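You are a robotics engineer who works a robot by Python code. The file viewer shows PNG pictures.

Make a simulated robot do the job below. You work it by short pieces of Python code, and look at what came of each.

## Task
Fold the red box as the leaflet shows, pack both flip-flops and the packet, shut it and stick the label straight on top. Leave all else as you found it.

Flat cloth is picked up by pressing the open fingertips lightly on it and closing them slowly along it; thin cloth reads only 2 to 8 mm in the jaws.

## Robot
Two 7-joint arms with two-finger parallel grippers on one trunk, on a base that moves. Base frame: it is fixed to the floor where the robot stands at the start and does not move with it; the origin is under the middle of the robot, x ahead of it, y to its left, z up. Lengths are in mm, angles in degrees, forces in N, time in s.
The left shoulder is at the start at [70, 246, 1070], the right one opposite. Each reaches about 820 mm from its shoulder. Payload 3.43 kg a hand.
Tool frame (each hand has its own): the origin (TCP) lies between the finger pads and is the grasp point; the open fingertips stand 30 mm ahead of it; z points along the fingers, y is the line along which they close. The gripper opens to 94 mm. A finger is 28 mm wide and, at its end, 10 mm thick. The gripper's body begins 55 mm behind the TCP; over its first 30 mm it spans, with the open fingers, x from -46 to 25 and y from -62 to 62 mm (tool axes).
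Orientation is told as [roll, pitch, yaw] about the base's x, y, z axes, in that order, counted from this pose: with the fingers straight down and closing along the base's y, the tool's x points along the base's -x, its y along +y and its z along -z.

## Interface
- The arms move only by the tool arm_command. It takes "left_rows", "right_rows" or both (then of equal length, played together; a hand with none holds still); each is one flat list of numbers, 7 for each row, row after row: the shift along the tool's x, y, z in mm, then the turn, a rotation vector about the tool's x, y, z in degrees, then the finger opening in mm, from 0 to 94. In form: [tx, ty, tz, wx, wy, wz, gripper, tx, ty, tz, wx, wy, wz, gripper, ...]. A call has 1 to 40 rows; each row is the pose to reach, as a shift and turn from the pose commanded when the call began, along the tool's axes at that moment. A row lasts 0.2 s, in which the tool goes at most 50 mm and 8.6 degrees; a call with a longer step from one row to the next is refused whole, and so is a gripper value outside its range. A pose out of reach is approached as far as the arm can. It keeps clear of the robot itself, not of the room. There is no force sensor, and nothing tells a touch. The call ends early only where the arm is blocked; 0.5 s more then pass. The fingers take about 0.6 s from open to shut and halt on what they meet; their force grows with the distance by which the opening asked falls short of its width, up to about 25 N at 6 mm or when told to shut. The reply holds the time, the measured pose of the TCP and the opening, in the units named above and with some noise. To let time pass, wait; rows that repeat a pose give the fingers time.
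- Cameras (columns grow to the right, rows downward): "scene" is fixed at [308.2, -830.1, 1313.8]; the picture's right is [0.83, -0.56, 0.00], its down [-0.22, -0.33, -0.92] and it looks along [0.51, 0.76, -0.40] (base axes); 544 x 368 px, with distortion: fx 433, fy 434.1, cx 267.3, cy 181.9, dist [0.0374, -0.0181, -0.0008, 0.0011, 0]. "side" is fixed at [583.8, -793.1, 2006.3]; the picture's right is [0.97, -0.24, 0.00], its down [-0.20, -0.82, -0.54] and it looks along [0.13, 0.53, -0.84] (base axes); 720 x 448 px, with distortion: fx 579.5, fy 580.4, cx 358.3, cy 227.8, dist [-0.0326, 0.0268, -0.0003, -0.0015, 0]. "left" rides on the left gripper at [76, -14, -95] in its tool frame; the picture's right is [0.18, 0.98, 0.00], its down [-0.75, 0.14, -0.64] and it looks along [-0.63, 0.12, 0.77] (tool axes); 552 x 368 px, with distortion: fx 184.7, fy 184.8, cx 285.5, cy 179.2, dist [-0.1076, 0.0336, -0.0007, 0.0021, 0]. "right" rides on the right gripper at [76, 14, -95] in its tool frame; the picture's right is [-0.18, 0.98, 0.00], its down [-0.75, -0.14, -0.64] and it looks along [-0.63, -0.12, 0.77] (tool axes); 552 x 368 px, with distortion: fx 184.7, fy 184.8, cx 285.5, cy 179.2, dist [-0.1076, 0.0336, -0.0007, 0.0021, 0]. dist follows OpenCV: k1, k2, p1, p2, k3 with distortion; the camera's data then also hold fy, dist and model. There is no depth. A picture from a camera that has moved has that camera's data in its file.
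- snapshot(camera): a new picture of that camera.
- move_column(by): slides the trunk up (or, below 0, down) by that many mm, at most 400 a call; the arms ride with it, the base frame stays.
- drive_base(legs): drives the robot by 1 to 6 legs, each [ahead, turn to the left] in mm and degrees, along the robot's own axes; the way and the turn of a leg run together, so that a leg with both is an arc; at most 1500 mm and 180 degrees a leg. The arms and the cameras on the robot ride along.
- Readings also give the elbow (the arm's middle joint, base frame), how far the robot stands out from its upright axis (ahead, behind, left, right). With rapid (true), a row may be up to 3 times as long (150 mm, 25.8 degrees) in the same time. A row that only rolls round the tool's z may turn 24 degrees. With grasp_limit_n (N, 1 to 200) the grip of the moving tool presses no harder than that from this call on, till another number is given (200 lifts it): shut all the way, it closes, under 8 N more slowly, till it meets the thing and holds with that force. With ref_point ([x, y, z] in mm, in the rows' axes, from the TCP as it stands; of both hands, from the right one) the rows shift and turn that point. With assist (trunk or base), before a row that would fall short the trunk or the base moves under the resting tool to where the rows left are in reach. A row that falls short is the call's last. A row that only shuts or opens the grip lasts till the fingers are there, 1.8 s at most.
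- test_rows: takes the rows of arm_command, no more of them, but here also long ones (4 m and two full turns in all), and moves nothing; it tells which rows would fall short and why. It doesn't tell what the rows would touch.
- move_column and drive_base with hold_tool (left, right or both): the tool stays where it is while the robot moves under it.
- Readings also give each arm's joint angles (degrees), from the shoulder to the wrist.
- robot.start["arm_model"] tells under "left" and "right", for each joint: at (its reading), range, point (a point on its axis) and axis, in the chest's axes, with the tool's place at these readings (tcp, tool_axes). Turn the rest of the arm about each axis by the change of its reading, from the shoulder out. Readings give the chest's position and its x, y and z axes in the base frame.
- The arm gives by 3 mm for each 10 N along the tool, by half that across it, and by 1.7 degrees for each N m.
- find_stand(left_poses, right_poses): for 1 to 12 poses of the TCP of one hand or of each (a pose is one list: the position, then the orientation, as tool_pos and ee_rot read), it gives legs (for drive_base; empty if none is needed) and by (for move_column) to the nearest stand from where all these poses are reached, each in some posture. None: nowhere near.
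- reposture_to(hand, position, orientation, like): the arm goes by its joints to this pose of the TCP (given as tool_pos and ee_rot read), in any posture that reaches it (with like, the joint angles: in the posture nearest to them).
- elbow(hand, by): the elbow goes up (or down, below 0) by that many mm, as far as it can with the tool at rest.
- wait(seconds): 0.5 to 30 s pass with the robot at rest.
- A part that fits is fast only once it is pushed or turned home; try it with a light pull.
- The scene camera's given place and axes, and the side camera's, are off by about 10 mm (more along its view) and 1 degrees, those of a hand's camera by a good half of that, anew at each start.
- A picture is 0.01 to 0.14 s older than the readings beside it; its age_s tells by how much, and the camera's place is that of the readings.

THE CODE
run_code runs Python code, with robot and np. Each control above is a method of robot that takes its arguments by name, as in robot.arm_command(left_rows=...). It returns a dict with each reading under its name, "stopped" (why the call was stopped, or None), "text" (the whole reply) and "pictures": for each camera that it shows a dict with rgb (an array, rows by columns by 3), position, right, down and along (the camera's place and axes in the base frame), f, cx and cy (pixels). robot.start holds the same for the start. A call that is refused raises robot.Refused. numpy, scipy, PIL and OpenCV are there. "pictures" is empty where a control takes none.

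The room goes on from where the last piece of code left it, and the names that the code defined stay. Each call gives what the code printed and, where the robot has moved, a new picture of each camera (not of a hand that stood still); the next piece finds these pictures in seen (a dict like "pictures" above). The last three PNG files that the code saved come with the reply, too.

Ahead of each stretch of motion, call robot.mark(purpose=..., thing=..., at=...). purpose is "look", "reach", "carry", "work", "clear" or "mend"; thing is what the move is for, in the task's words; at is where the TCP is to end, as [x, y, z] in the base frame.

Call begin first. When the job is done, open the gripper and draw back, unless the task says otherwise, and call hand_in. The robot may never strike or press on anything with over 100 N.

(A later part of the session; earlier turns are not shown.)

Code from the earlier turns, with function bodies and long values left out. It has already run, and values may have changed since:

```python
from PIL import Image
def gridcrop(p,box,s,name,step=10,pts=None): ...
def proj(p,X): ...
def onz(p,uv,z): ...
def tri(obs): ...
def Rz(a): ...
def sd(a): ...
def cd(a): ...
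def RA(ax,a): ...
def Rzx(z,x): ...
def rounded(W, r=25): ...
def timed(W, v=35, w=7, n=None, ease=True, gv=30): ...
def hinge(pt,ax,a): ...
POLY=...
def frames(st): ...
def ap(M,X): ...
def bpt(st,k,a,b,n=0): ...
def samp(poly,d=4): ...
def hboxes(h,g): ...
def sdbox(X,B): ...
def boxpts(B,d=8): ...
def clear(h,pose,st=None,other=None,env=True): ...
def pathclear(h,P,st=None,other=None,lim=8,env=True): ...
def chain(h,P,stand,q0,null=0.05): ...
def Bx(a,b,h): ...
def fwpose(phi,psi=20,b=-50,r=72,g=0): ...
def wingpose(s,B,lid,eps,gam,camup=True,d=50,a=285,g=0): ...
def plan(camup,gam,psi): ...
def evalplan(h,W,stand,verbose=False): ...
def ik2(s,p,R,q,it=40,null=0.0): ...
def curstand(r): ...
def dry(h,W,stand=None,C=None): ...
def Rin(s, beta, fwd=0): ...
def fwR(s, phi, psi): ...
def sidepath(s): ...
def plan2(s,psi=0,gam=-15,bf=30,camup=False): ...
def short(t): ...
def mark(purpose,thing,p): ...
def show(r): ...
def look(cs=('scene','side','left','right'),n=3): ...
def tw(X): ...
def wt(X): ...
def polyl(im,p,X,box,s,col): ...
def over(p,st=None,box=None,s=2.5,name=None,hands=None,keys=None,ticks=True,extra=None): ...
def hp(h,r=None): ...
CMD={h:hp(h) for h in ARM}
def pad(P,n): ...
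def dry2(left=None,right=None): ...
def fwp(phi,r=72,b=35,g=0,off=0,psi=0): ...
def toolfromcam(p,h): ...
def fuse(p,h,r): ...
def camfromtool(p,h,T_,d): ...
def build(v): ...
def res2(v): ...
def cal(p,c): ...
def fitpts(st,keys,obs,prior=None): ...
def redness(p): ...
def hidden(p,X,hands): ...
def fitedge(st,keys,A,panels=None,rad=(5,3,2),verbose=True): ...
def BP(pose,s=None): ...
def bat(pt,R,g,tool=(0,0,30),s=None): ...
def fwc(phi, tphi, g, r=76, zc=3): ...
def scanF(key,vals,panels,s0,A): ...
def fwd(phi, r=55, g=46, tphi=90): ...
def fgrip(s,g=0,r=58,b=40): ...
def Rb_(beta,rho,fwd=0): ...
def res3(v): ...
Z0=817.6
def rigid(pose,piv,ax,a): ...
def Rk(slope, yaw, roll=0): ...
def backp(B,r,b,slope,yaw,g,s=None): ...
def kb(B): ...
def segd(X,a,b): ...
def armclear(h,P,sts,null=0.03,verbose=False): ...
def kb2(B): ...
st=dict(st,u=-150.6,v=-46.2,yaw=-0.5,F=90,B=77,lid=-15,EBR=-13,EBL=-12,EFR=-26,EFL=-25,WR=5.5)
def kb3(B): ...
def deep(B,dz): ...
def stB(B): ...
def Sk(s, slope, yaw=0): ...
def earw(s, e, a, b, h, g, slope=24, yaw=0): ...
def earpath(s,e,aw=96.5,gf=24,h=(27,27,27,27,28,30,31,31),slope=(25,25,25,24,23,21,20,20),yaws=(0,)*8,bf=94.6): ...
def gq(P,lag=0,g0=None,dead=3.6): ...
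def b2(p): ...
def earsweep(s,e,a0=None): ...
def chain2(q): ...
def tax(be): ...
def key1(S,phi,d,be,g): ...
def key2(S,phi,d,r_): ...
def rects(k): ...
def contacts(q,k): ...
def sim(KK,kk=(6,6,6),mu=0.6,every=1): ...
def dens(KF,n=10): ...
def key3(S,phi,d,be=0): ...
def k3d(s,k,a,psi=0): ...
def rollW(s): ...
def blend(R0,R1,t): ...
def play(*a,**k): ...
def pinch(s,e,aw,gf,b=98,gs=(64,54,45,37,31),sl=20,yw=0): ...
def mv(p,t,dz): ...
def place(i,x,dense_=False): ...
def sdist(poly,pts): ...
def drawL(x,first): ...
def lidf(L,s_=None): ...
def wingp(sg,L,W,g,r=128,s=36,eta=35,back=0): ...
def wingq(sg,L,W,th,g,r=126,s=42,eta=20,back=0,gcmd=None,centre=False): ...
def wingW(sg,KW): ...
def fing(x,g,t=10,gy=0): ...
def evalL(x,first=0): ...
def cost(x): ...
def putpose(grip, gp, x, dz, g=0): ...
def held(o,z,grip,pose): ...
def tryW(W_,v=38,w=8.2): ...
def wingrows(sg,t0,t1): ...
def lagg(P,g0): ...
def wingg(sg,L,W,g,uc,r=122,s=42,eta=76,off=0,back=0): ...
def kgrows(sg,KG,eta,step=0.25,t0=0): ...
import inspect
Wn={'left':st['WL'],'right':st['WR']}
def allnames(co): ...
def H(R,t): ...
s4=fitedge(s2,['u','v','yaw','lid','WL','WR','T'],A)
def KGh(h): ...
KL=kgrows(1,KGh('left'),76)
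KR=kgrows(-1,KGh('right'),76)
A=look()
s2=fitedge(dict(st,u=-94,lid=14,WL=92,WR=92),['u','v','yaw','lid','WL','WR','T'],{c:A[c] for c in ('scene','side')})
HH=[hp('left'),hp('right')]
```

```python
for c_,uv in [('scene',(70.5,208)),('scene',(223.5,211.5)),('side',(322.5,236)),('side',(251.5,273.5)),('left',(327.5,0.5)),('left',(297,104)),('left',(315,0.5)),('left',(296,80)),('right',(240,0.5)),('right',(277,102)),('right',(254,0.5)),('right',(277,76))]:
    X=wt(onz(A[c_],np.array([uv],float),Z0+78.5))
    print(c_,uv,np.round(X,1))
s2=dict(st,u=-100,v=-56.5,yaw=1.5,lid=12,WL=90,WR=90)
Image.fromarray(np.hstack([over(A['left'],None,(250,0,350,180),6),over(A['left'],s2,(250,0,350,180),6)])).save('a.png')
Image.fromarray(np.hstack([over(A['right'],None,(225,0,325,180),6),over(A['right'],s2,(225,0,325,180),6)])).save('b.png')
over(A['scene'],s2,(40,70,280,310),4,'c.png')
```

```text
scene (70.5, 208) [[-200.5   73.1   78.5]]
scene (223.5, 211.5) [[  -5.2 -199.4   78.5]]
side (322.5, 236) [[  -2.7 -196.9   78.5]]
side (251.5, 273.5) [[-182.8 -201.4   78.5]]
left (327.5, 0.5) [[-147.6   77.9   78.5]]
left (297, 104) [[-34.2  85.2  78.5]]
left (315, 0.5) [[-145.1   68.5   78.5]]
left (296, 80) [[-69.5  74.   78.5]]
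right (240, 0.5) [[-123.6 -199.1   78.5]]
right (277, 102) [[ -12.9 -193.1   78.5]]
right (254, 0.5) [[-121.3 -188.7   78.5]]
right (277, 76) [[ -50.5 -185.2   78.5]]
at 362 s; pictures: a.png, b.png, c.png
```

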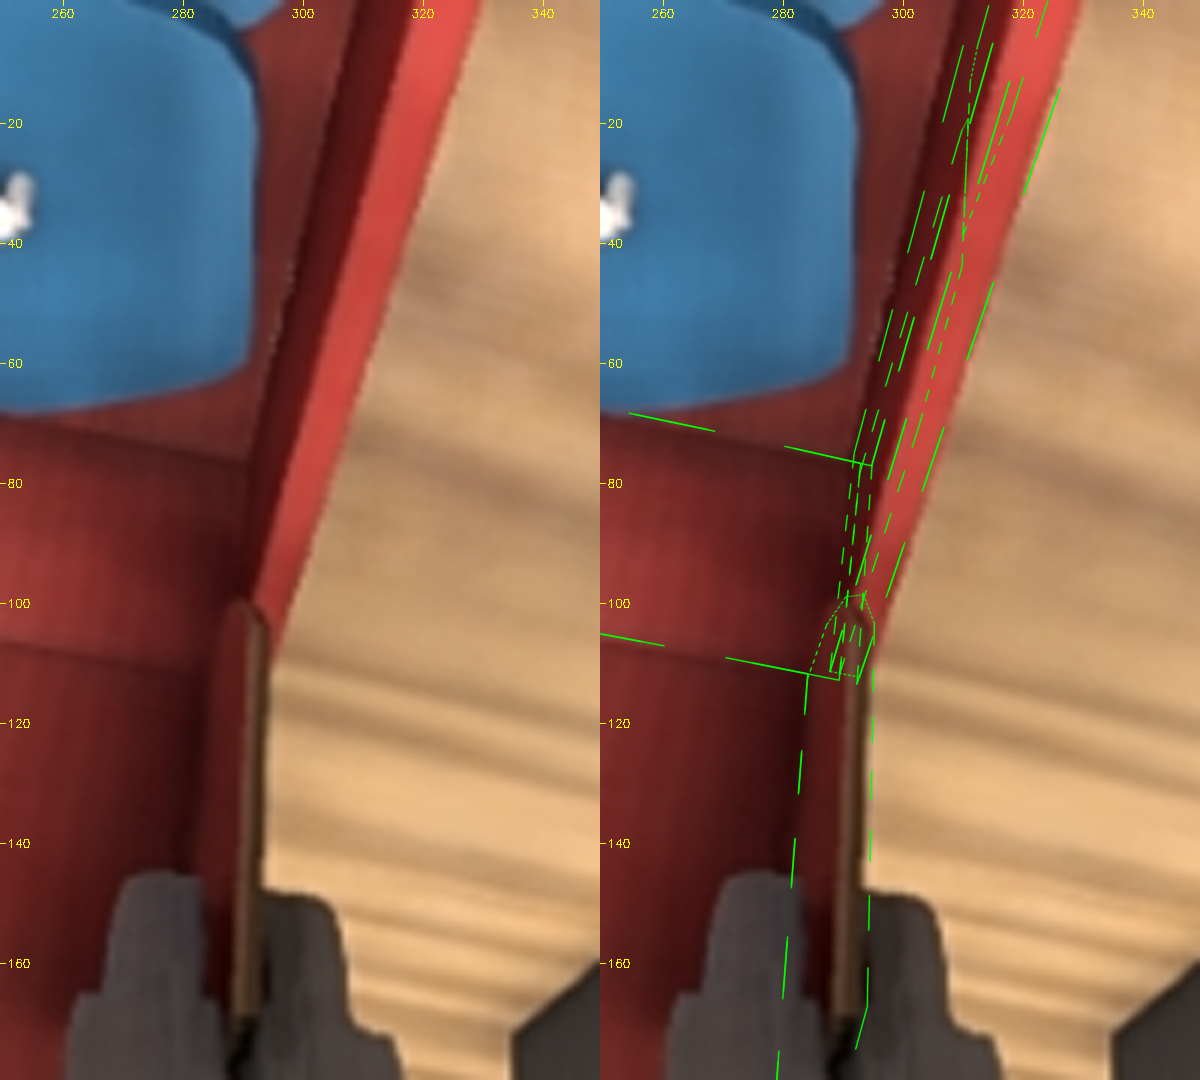

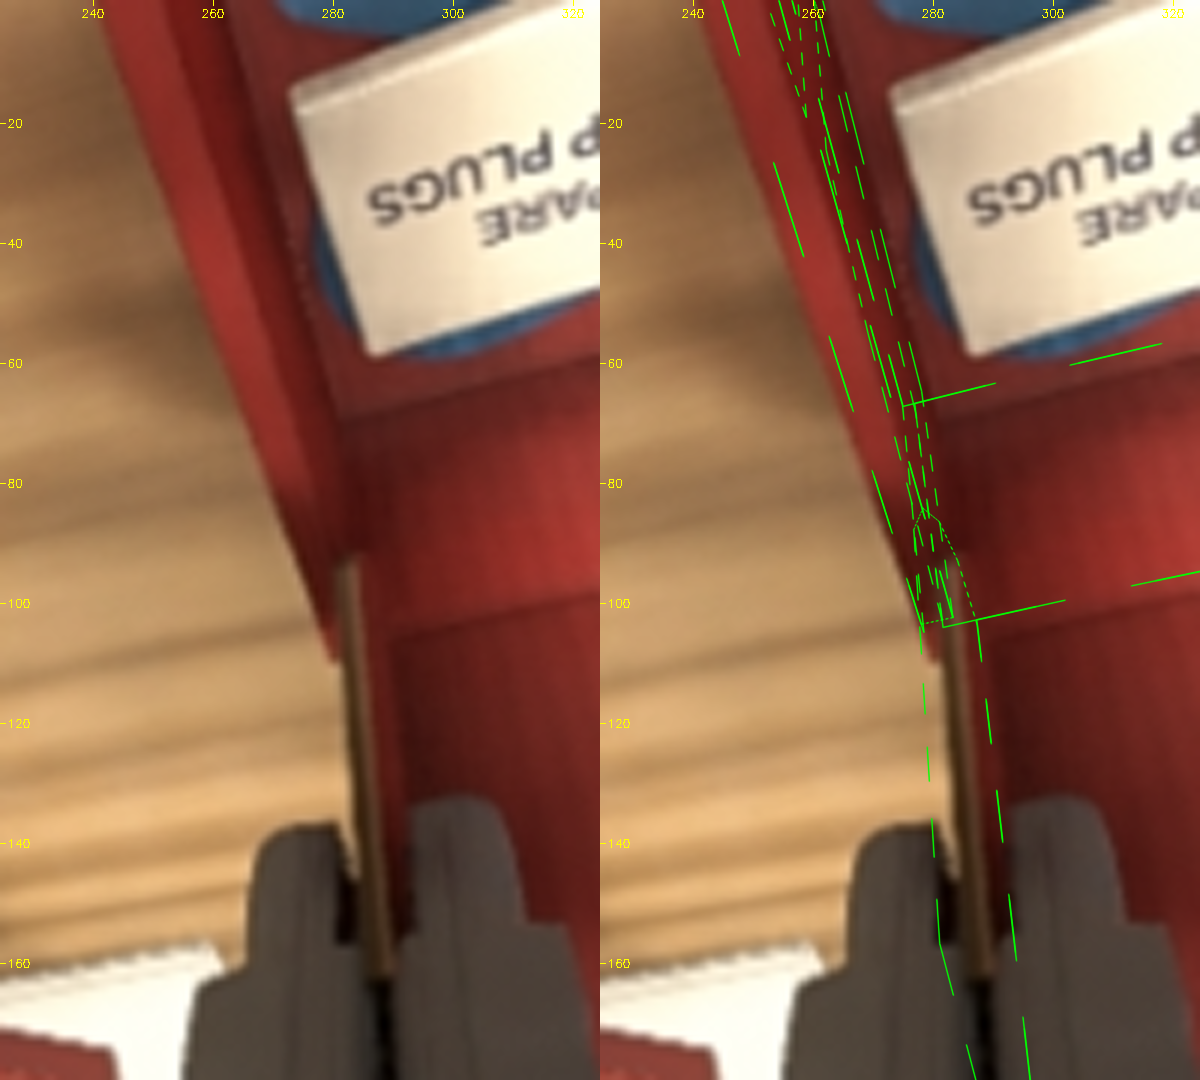

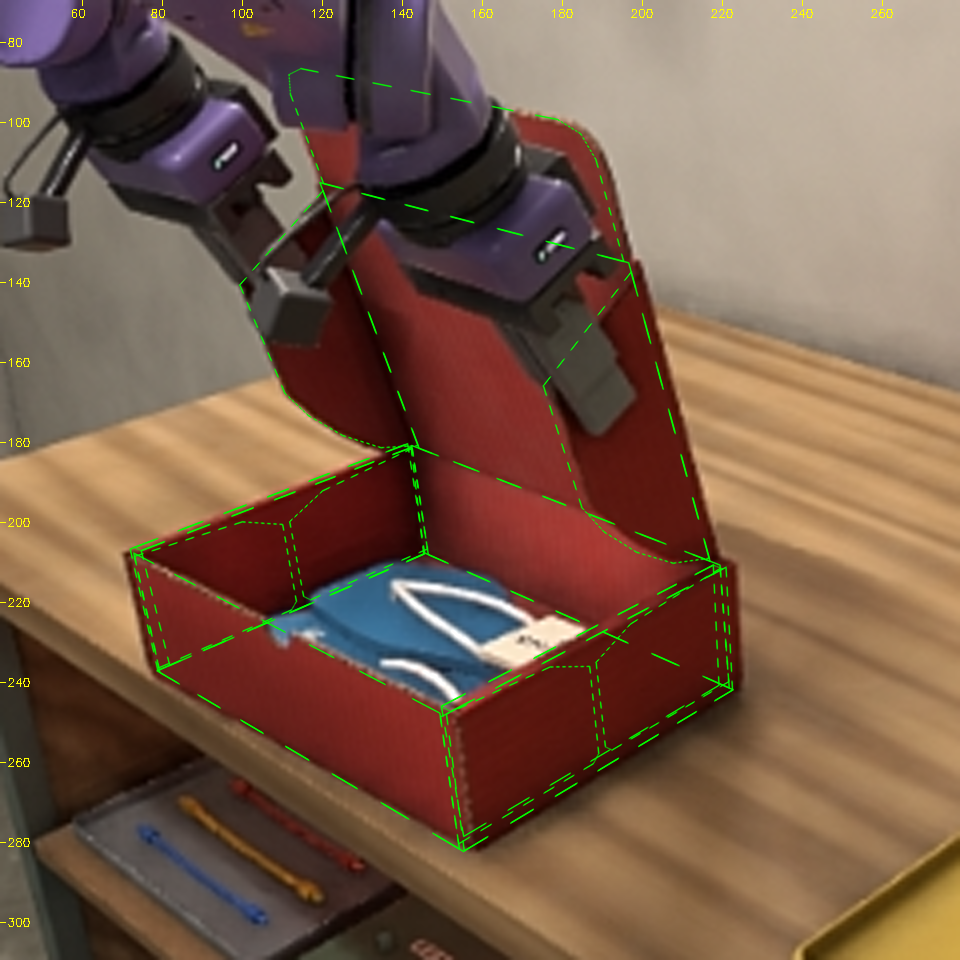

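```python
def KGh(h): return [(14,92,-94),(28,95,-78),(48,95,-60)]
KL=kgrows(1,KGh('left'),76,step=0.2); KR=kgrows(-1,KGh('right'),76,step=0.2)
print(dry2(KL[1:],KR[1:]))
mark('work','lid of the red box',KL[-1][0])
r=play(left=KL[1:],right=KR[1:])
A=look()
s2=fitedge(dict(st,u=-64,v=-57,yaw=3,lid=47,WL=92,WR=94),['u','yaw','lid','T'],{c:A[c] for c in ('scene','side')})
HH=[hp('left'),hp('right')]
over(A['scene'],s2,(40,70,280,310),4,'a.png',hands=HH)
over(A['side'],s2,(160,80,360,310),4,'b.png',hands=HH)
```

```text
every row is in reach
left [-120.7   65.4  143.4] err [-3.1  0.2  1.6] [-0.1 -0.3  0.2] g 6.6 q [159, 5, 31, 140, -116, -62, 169]
right [-111.6 -179.2  141.1] err [ 0.4 -0.1 -0.7] [ 0.1 -0.2 -0.5] g 6.7 q [156, 10, 30, 139, -125, -60, 166]
t 364.5 chest z 1070.4
edge {'u': (-57.4, 0.4), 'yaw': (2.2, 0.2), 'lid': (48.1, 0.2), 'T': (0.3, 0.9)} n [143, 183] med 1.04
at 364 s; pictures: scene, right, left, side, a.png, b.png
```

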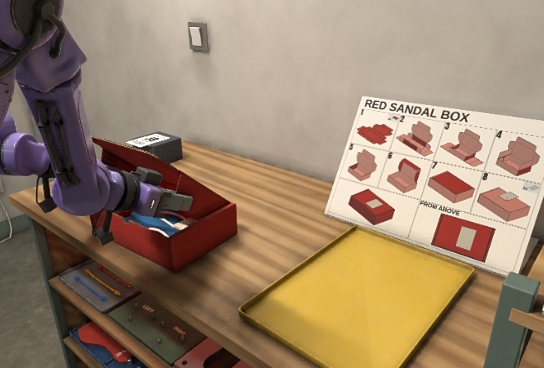

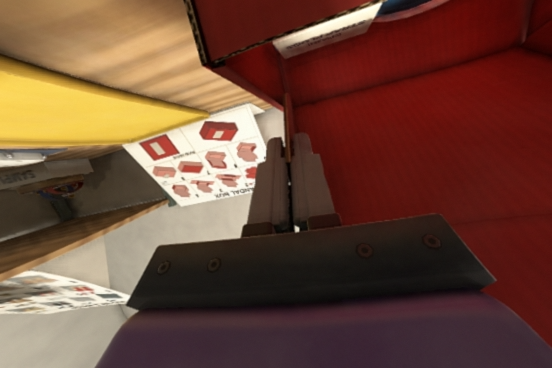

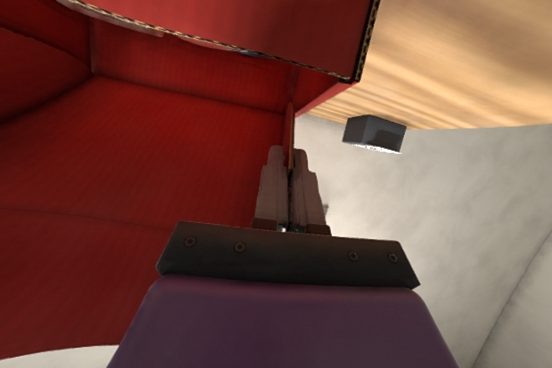

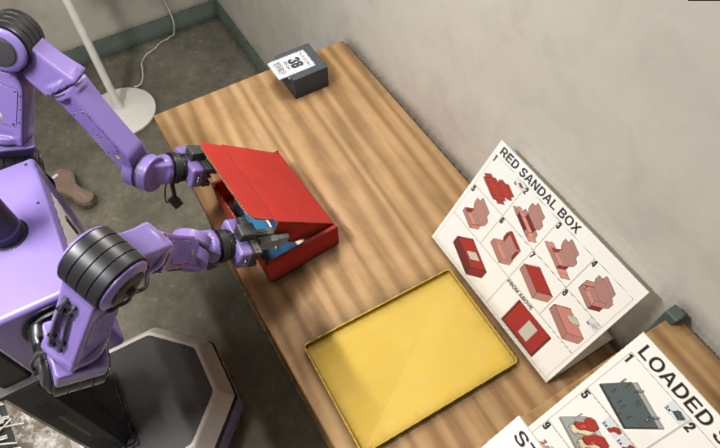

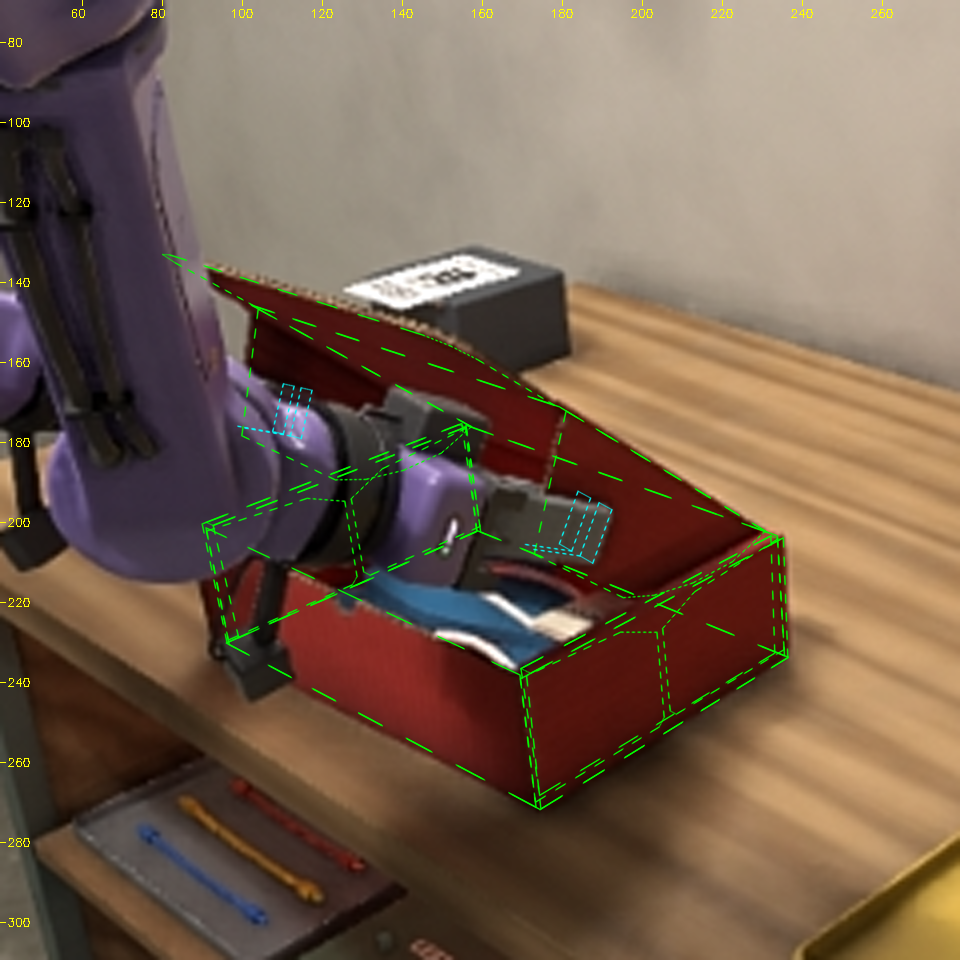

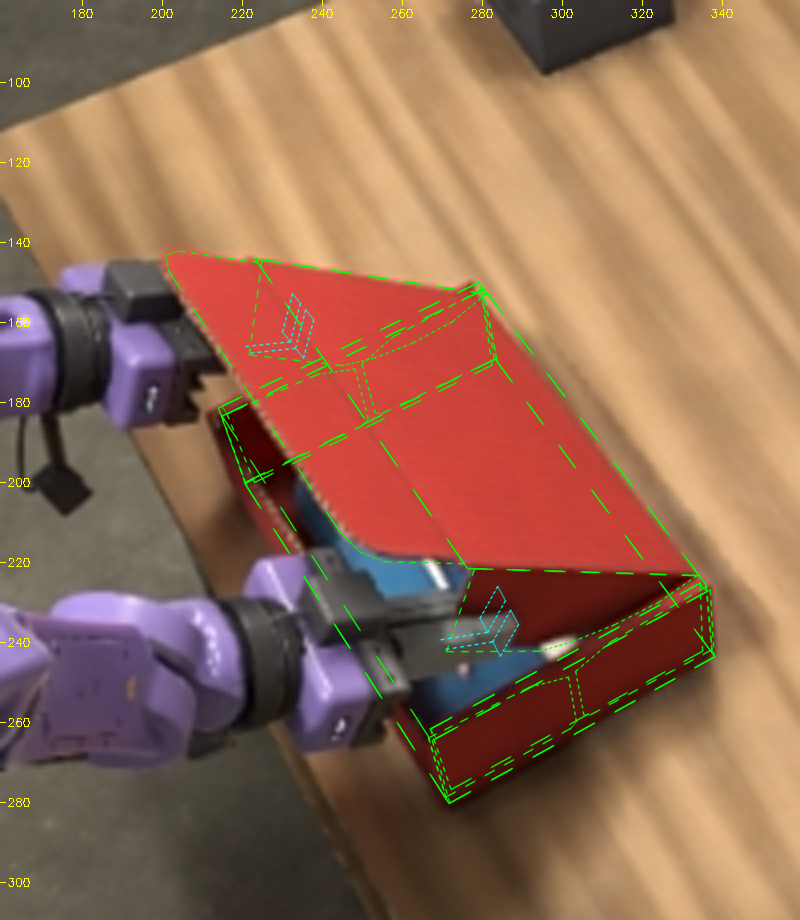

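```python
st.update(u=-59,v=-57,yaw=2.2,lid=48,WL=89,WR=89,T=0)
mark('clear','lid wings of the red box',CMD['left'][0])
r=play(left=[CMD['left'][:2]+(24,)],right=[CMD['right'][:2]+(24,)])
import time
for i in range(2):
    A=look(('scene','side'))
    s2=fitedge(st,['u','yaw','lid','T'],A)
    time.sleep(0.8)
A=look()
HH=[hp('left'),hp('right')]
over(A['scene'],s2,(40,70,280,310),4,'a.png',hands=HH)
over(A['side'],s2,(160,80,360,310),4,'b.png',hands=HH)
```

```text
left [-119.3   64.8  141.4] err [-1.7 -0.5 -0.4] [ 0.1  0.1 -0.2] g 23.7 q [159, 5, 31, 140, -117, -61, 169]
right [-112.2 -178.5  142.7] err [-0.2  0.5  0.9] [-0.2  0.1  0.1] g 23.6 q [157, 10, 30, 139, -125, -59, 165]
t 365.2 chest z 1070.9
edge {'u': (-57.8, 0.5), 'yaw': (1.8, 0.2), 'lid': (40.8, 0.2), 'T': (-0.3, 0.9)} n [145, 209] med 1.01
edge {'u': (-58.0, 0.5), 'yaw': (1.8, 0.2), 'lid': (40.6, 0.2), 'T': (0.1, 0.9)} n [150, 204] med 0.97
at 365 s; pictures: scene, right, left, side, a.png, b.png
```

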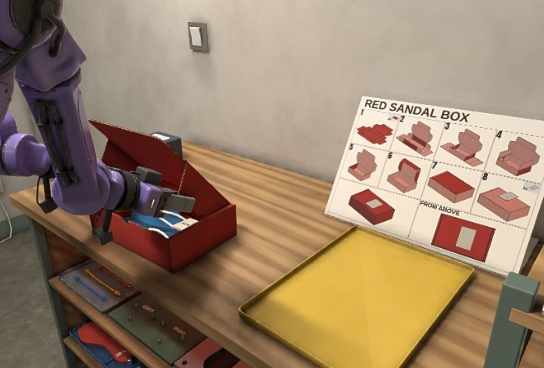

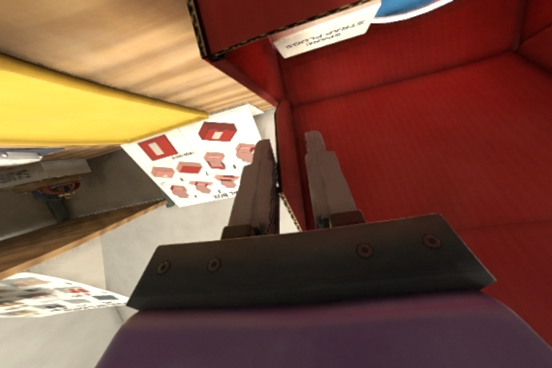

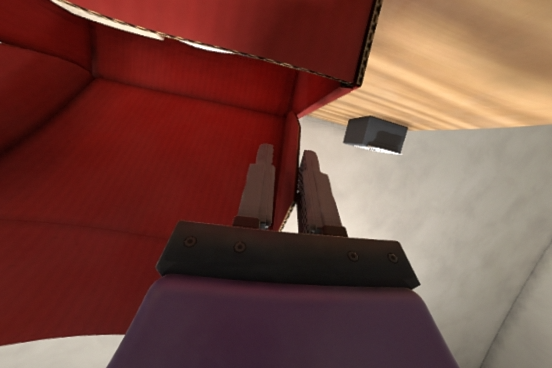

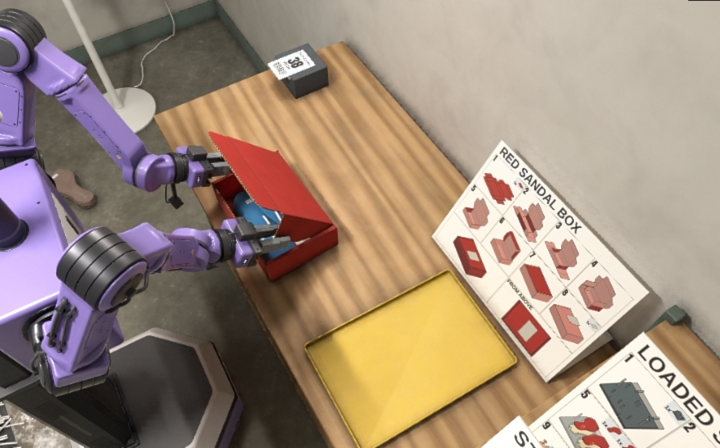

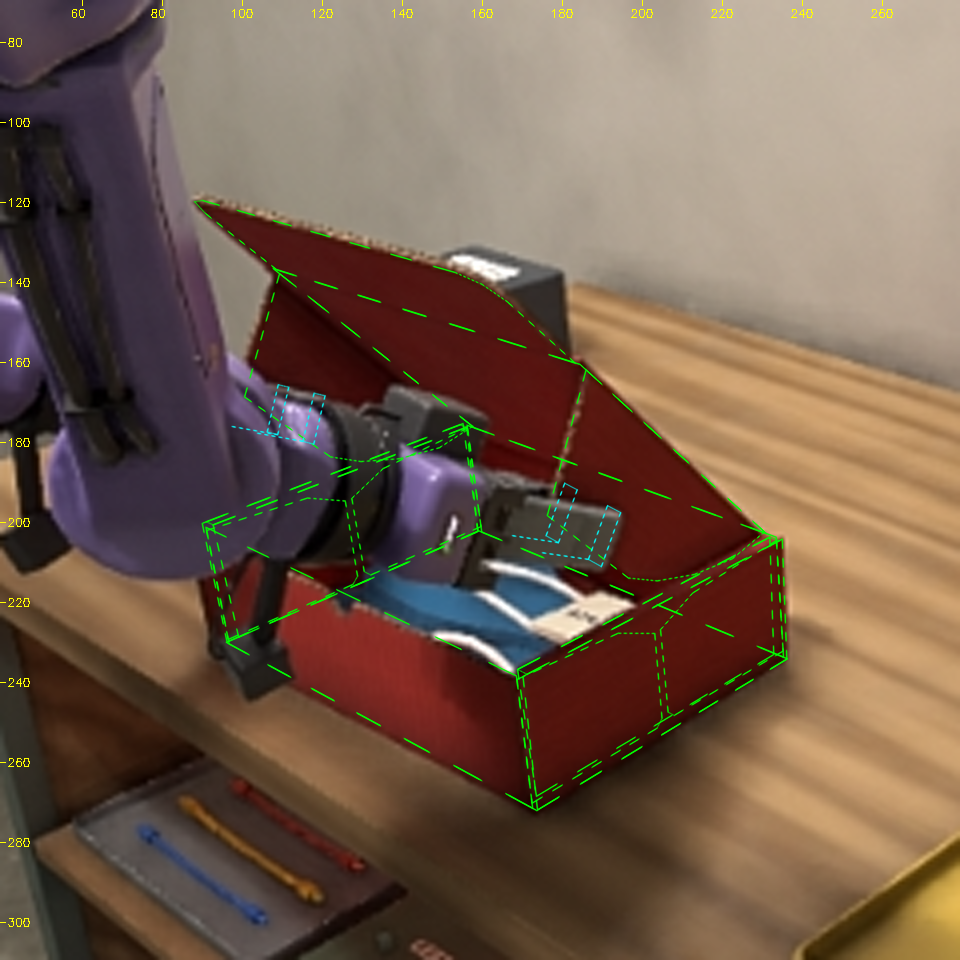

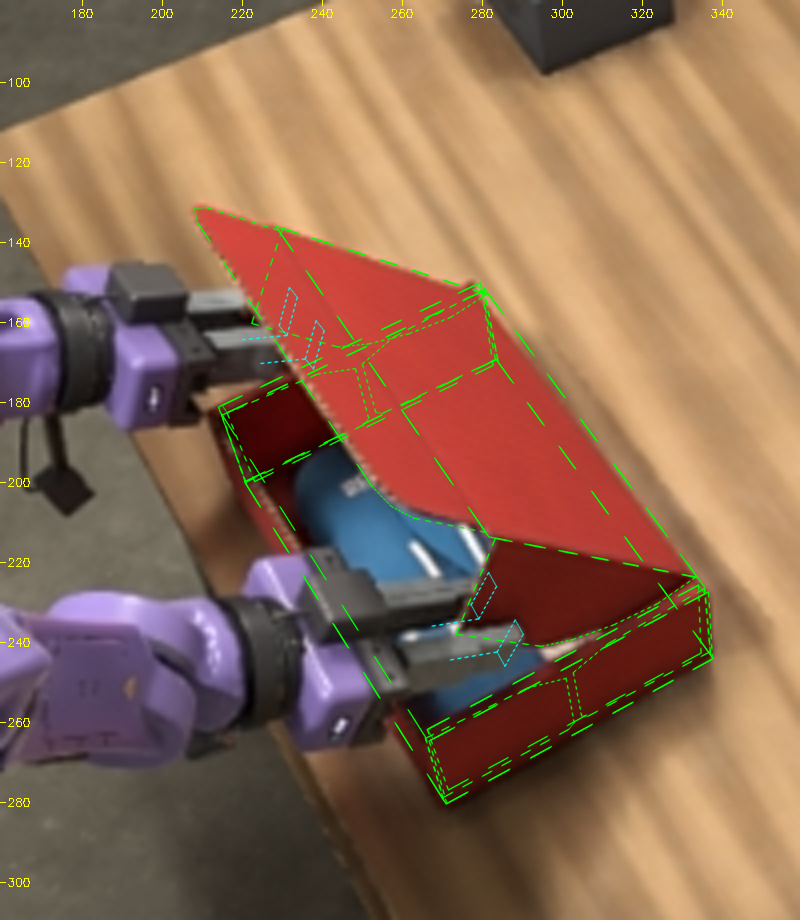

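```python
st.update(lid=40.7,u=-58.5,yaw=2)
Image.fromarray(np.hstack([over(A['left'],None,(255,70,335,240),6),over(A['left'],dict(st,WL=87.5),(255,70,335,240),6)])).save('a.png')
Image.fromarray(np.hstack([over(A['right'],None,(245,70,325,240),6),over(A['right'],dict(st,WR=87.5),(245,70,325,240),6)])).save('b.png')
for h,k in (('left','WL'),('right','WR')):
    p,R,g=hp(h)
    for Wv in (89,87,85):
        M=frames(dict(st,**{k:Wv})); X=ap(M[k],np.array([POLY[k][4]+(0,),POLY[k][5]+(0,)],float))
        print(h,Wv,np.round((X-p)@R,1).tolist(),np.round(proj(A[h],tw(X)),1).tolist())
```

```text
left 89 [[21.6, 4.9, 62.5], [-3.1, 3.6, -3.0]] [[294.6, 122.5], [290.0, 192.6]]
left 87 [[21.3, 7.2, 62.5], [-3.3, 5.9, -3.0]] [[297.0, 123.1], [293.1, 193.2]]
left 85 [[21.0, 9.5, 62.6], [-3.7, 8.2, -2.9]] [[299.4, 123.8], [296.2, 193.8]]
right 89 [[21.7, -8.0, 64.6], [-3.0, -7.9, -0.9]] [[275.1, 108.8], [280.2, 184.5]]
right 87 [[21.5, -10.3, 64.7], [-3.3, -10.2, -0.8]] [[272.5, 109.6], [276.6, 185.2]]
right 85 [[21.1, -12.6, 64.8], [-3.7, -12.5, -0.7]] [[269.9, 110.5], [273.2, 186.0]]
at 365 s; pictures: a.png, b.png
```

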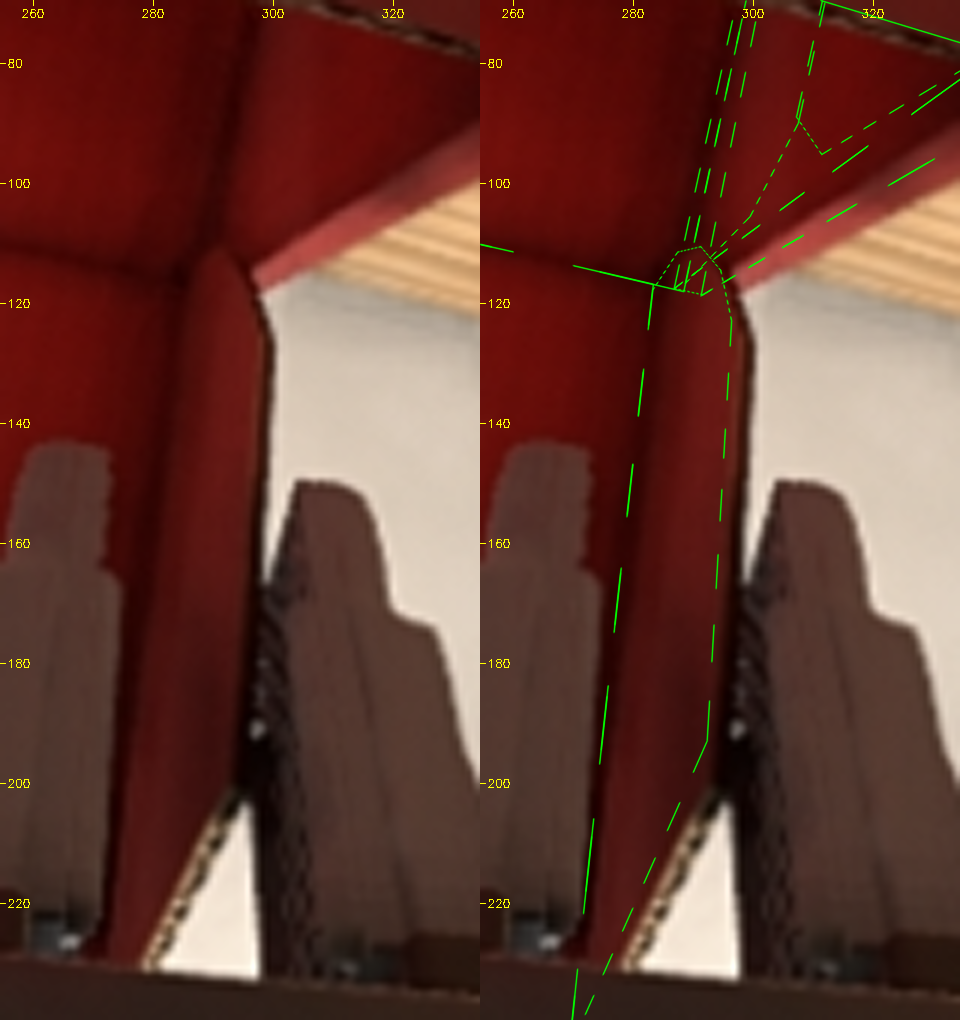

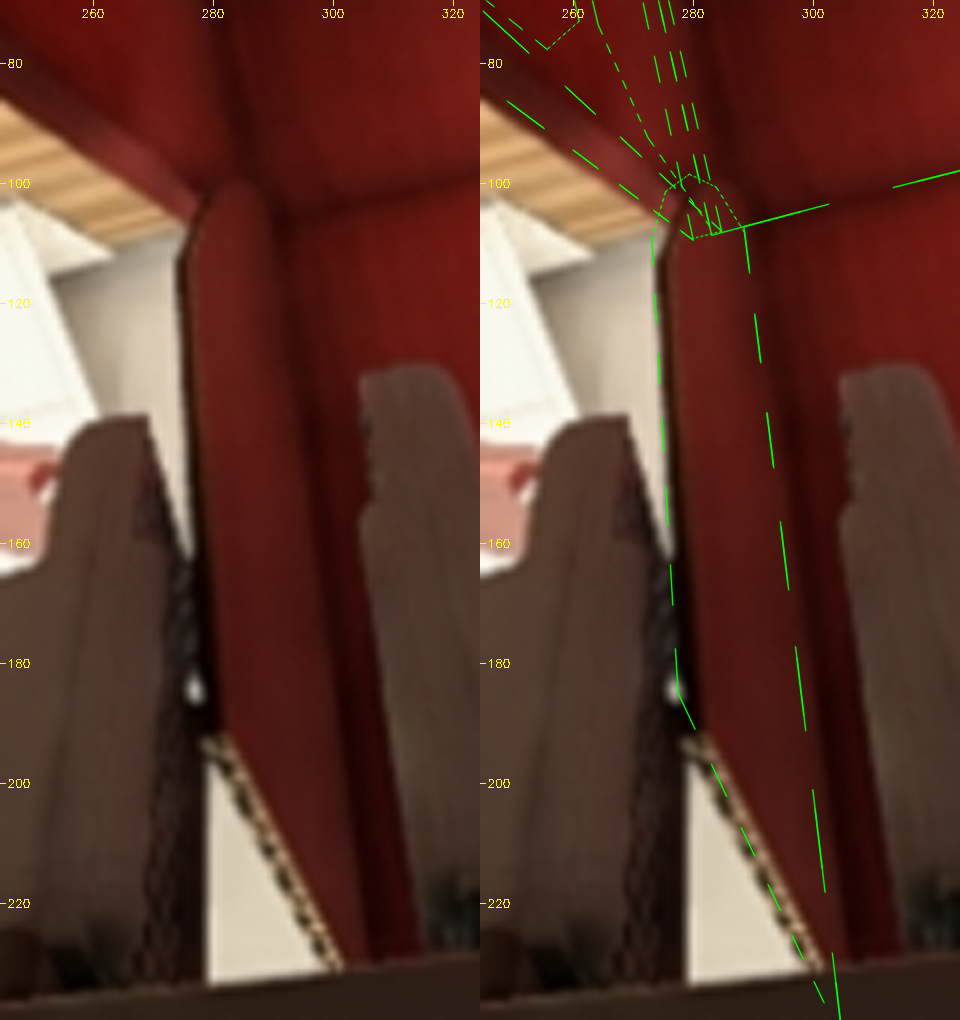

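```python
st.update(u=-58.5,v=-56,yaw=2.0,lid=40.7,WL=87.5,WR=87.5,T=0)
def flapf(L,T,s_=None):
    H_,er,n=lidf(L,s_); return H_+180*er,er*cd(T)+n*sd(T),er*sd(T)-n*cd(T)
def Rth(th,roll=0): return RA((1,0,0),roll)@Rzx((sd(th),0,-cd(th)),(0,-1,0))
def flapg(L,T,t,th,g=94,b=0,gap=0,s_=None):
    C,f_,m=flapf(L,T,s_); R=Rth(th)
    return bat(C+t*f_+m*(3.4+gap+max(0,10*float(-m@R[:,1])))+[0,b,0],R,g,tool=(0,g/2,30),s=s_)
def fargap(pose,L,s_=None):
    s_=s_ or st; H_,er,n=lidf(L,s_); p,R,g=pose; o=[]
    for y in (-g/2,-g/2-10):
        X=Rz(-s_['yaw'])@(p+R@[0,y,30]-[s_['u'],s_['v'],0])-H_; o.append((float(-X@n-3.4),float(X@er)))
    return np.round(min(o),1)
def tmove(pose,d,ax=None,a=0,g=None):
    p,R,g0=pose; return (p+R@np.array(d,float),R if ax is None else RA(ax,a)@R,g0 if g is None else g)
P0=CMD['right']; tgt=flapg(40.7,0,54,5,94,b=0,gap=5)
print(np.round(tgt[0]),np.round(P0[0]),np.round(P0[1],2))
p1=tmove(P0,(20,0,-8),(0,1,0),9,g=30)
p2=(p1[0]+[-6,-62,4],RA((0,1,0),14)@p1[1],36)
p3=(np.array([-135,-275,215.]),blend(p2[1],tgt[1],0.35),60)
p4=(np.array([-115,-235,325.]),blend(p2[1],tgt[1],0.7),80)
p5=(tgt[0]+[0,-45,50],tgt[1],94)
PR=gq(timed(rounded([P0,p1,p2,p3,p4,p5,tgt],18),38,7.5),g0=24)
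for p in PR: print(np.round(p[0]),np.round(p[1][:,2],2),round(p[2]))
pathclear('right',PR,st,hp('left'))
Q=armclear('right',PR,st); print(np.round(Q).astype(int))
print(dry2(None,PR))
```

```text
[-64. -56. 299.] [-112. -179.  142.] [[-0.47  0.04  0.88]
 [ 0.07  1.   -0.  ]
 [-0.88  0.06 -0.47]]
[-118. -179.  137.] [ 0.85 -0.   -0.52] 24
[-128. -186.  129.] [ 0.78 -0.   -0.62] 34
[-132. -216.  131.] [ 0.7  -0.   -0.72] 34
[-134. -242.  140.] [ 0.62  0.02 -0.78] 38
[-135. -250.  157.] [ 0.59  0.05 -0.81] 43
[-135. -258.  174.] [ 0.55  0.08 -0.83] 48
[-135. -265.  191.] [ 0.52  0.1  -0.85] 53
[-135. -271.  209.] [ 0.48  0.12 -0.87] 58
[-132. -270.  229.] [ 0.44  0.13 -0.89] 63
[-128. -262.  252.] [ 0.39  0.13 -0.91] 67
[-124. -253.  275.] [ 0.35  0.13 -0.93] 71
[-120. -245.  297.] [ 0.3   0.13 -0.94] 75
[-115. -235.  319.] [ 0.26  0.12 -0.96] 83
[-106. -210.  330.] [ 0.22  0.1  -0.97] 83
[ -93. -178.  335.] [ 0.17  0.08 -0.98] 89
[ -81. -146.  341.] [ 0.14  0.05 -0.99] 89
[ -69. -113.  347.] [ 0.1   0.02 -0.99] 94
[-64. -83. 329.] [ 0.09  0.   -1.  ] 94
[-64. -65. 309.] [ 0.09  0.   -1.  ] 94
[-64. -56. 299.] [ 0.09  0.   -1.  ] 94
right 20 clear: tip-/WR 3.0@0, fin-/WR 3.0@0, tip+/WR 7.7@2, fin+/WR 7.8@2
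right forearm gap [106, 102, 97, 99, 107, 117, 130, 143, 154, 164, 177, 192, 208, 210, 209, 207, 202, 183, 168, 161] ik err 0.0
[[ 155   13   31  139 -122  -58  159]
 [ 157   17   31  139 -115  -51  148]
 [ 162   21   25  139 -107  -41  130]
 [ 168   23   19  137  -92  -32  104]
 [ 167   36   21  136  -80  -42   84]
 [ 167   44   24  134  -71  -49   68]
 [ 167   49   27  131  -63  -56   55]
 [ 166   53   30  128  -56  -63   44]
 [ 164   53   35  124  -49  -70   36]
 [ 161   52   41  119  -42  -76   28]
 [ 158   49   46  113  -35  -82   22]
 [ 155   46   50  107  -29  -89   16]
 [ 153   42   54  101  -23  -95   11]
 [ 149   36   58   94  -19 -100    7]
 [ 145   29   60   86  -15 -104    2]
 [ 142   21   63   77  -12 -109   -2]
 [ 138   12   64   66   -7 -116   -5]
 [ 135    7   65   63   -8 -116   -7]
 [ 134    5   65   63  -10 -112   -7]
 [ 133    5   65   64  -11 -111   -6]]
every row is in reach
at 365 s; pictures: scene, side
```

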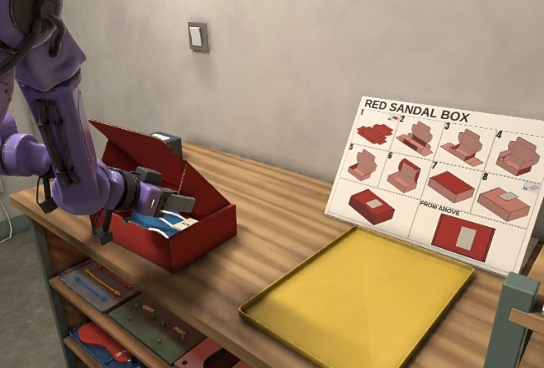

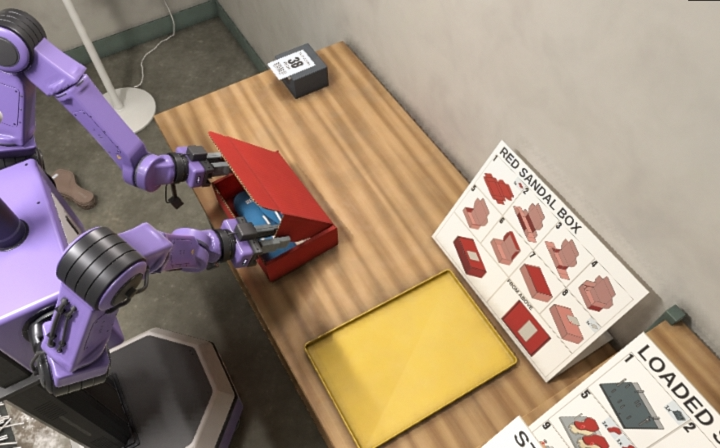

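```python
from scipy.optimize import brentq
KF=[(40.7,0),(55,8),(66,20),(71,35),(71,50),(68,70),(64,88),(62,100),(62,108),(66,108),(71,104)]
for L,T in KF:
    try: th=brentq(lambda th: fargap(flapg(L,T,54,th),L)[0]-0,-60,70)
    except: th=np.nan
    C,f_,m=flapf(L,T)
    print(L,T,'contact',np.round(C+54*f_)[[0,2]],'tip',np.round(C+70*f_)[[0,2]],'theta touch',round(th,1),fargap(flapg(L,T,54,th+4),L),'-e',L+T-90)
def backst(a=96,b=0,hh=52,beta=28,fwd=8,g=0,s_=None):
    R=RA((0,-1,0),fwd)@RA((-1,0,0),beta)@Rzx((0,0,-1),(0,1,0))
    return bat(np.array([a,b,hh]),R,g,s=s_)
Bk=backst(a=115,b=0); print(np.round(Bk[0]),np.round(Bk[1],2))
for L in (45,60): pathclear('left',[Bk],dict(st,lid=L),lim=25)
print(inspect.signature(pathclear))
```

```text
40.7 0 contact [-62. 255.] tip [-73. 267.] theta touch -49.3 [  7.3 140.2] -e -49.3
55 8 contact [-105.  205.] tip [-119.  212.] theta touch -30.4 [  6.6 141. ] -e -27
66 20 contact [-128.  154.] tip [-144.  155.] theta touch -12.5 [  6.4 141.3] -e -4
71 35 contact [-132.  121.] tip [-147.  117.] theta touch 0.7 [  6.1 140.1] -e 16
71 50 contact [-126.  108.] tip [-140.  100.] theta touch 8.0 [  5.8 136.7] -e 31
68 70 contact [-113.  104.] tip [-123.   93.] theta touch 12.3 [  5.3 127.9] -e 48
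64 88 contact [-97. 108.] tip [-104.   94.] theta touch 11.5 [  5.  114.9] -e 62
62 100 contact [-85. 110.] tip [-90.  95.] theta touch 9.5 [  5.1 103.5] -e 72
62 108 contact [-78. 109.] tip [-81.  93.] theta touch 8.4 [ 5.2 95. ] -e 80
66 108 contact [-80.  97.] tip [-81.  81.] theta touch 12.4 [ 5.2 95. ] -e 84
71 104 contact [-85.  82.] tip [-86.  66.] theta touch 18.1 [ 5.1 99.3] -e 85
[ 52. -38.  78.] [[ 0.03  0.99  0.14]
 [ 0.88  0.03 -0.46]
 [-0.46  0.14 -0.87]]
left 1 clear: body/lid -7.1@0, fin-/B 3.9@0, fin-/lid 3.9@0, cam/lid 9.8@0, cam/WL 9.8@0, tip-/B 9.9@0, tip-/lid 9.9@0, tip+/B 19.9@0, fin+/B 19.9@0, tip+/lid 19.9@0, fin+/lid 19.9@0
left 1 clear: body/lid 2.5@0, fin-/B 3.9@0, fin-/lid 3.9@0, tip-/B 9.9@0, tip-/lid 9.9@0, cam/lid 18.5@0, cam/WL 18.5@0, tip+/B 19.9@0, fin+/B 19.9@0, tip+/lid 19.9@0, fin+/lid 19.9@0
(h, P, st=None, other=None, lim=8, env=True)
at 365 s; pictures: none, as the robot has not moved
```

```python
tgt=flapg(40.7,0,52,8,94,b=0,gap=7)
p1=tmove(P0,(20,0,-8),(0,1,0),9,g=34)
p2=(p1[0]+[-6,-62,4],RA((0,1,0),14)@p1[1],34)
p3=(np.array([-135,-272,215.]),blend(p2[1],tgt[1],0.4),60)
p4=(np.array([-115,-232,322.]),blend(p2[1],tgt[1],0.75),80)
p5=(tgt[0]+[0,-45,36],tgt[1],94)
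PR=gq(timed(rounded([P0[:2]+(34,),p1,p2,p3,p4,p5,tgt],18),40,7.5),g0=24)
pathclear('right',PR,st,hp('left'),lim=14); print(dry2(None,PR),[round(p[2]) for p in PR])
mark('work','lid wing of the red box',CMD['left'][0])
r=play(left=[CMD['left'][:2]+(0,)],grasp_limit_n=15)
print(r['left_gripper_width'])
if 5<r['left_gripper_width']<9:
    mark('reach','tuck flap of the red box',tgt[0])
    r=play(right=PR)
A=look()
s2=fitedge(st,['u','yaw','lid','T'],{c:A[c] for c in ('scene','side')})
HH=[hp('left'),hp('right')]
over(A['scene'],s2,(40,50,280,290),4,'a.png',hands=HH)
over(A['side'],s2,(160,80,360,310),4,'b.png',hands=HH)
over(A['right'],s2,None,2,'c.png',hands=HH[1:])
```

```text
right 20 clear: tip+/WR 6.7@2, fin+/WR 7.8@2, tip-/WR 9.1@0, fin-/WR 9.1@0, tip+/T 11.7@19
every row is in reach [36, 36, 36, 36, 41, 45, 50, 55, 59, 64, 68, 72, 76, 80, 84, 88, 94, 94, 94, 94]
left [-118.7   65.3  141.7] err [-1.1  0.1 -0.1] [ 0.1  0.1 -0.1] g 6.4 q [159, 5, 31, 140, -117, -61, 169]
right [-112.1 -178.3  142.7] err [-0.2  0.8  0.9] [-0.2  0.1  0.2] g 23.7 q [157, 10, 30, 139, -125, -59, 165]
t 366.3 chest z 1071.0
6.4
left [-119.2   65.4  142.2] err [-1.6  0.1  0.4] [ 0.1 -0.   0. ] g 6.3 q [159, 5, 31, 140, -117, -61, 169]
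right [-64.2 -52.9 301.7] err [-1.4  3.3  0.1] [-0.3 -0.   0.3] g 94.0 q [134, 6, 66, 66, -16, -108, -6]
t 370.8 chest z 1070.6
edge {'u': (-52.6, 0.4), 'yaw': (2.6, 0.2), 'lid': (42.0, 0.3), 'T': (-4.0, 1.0)} n [189, 185] med 0.75
at 371 s; pictures: scene, right, left, side, a.png, b.png, c.png
```

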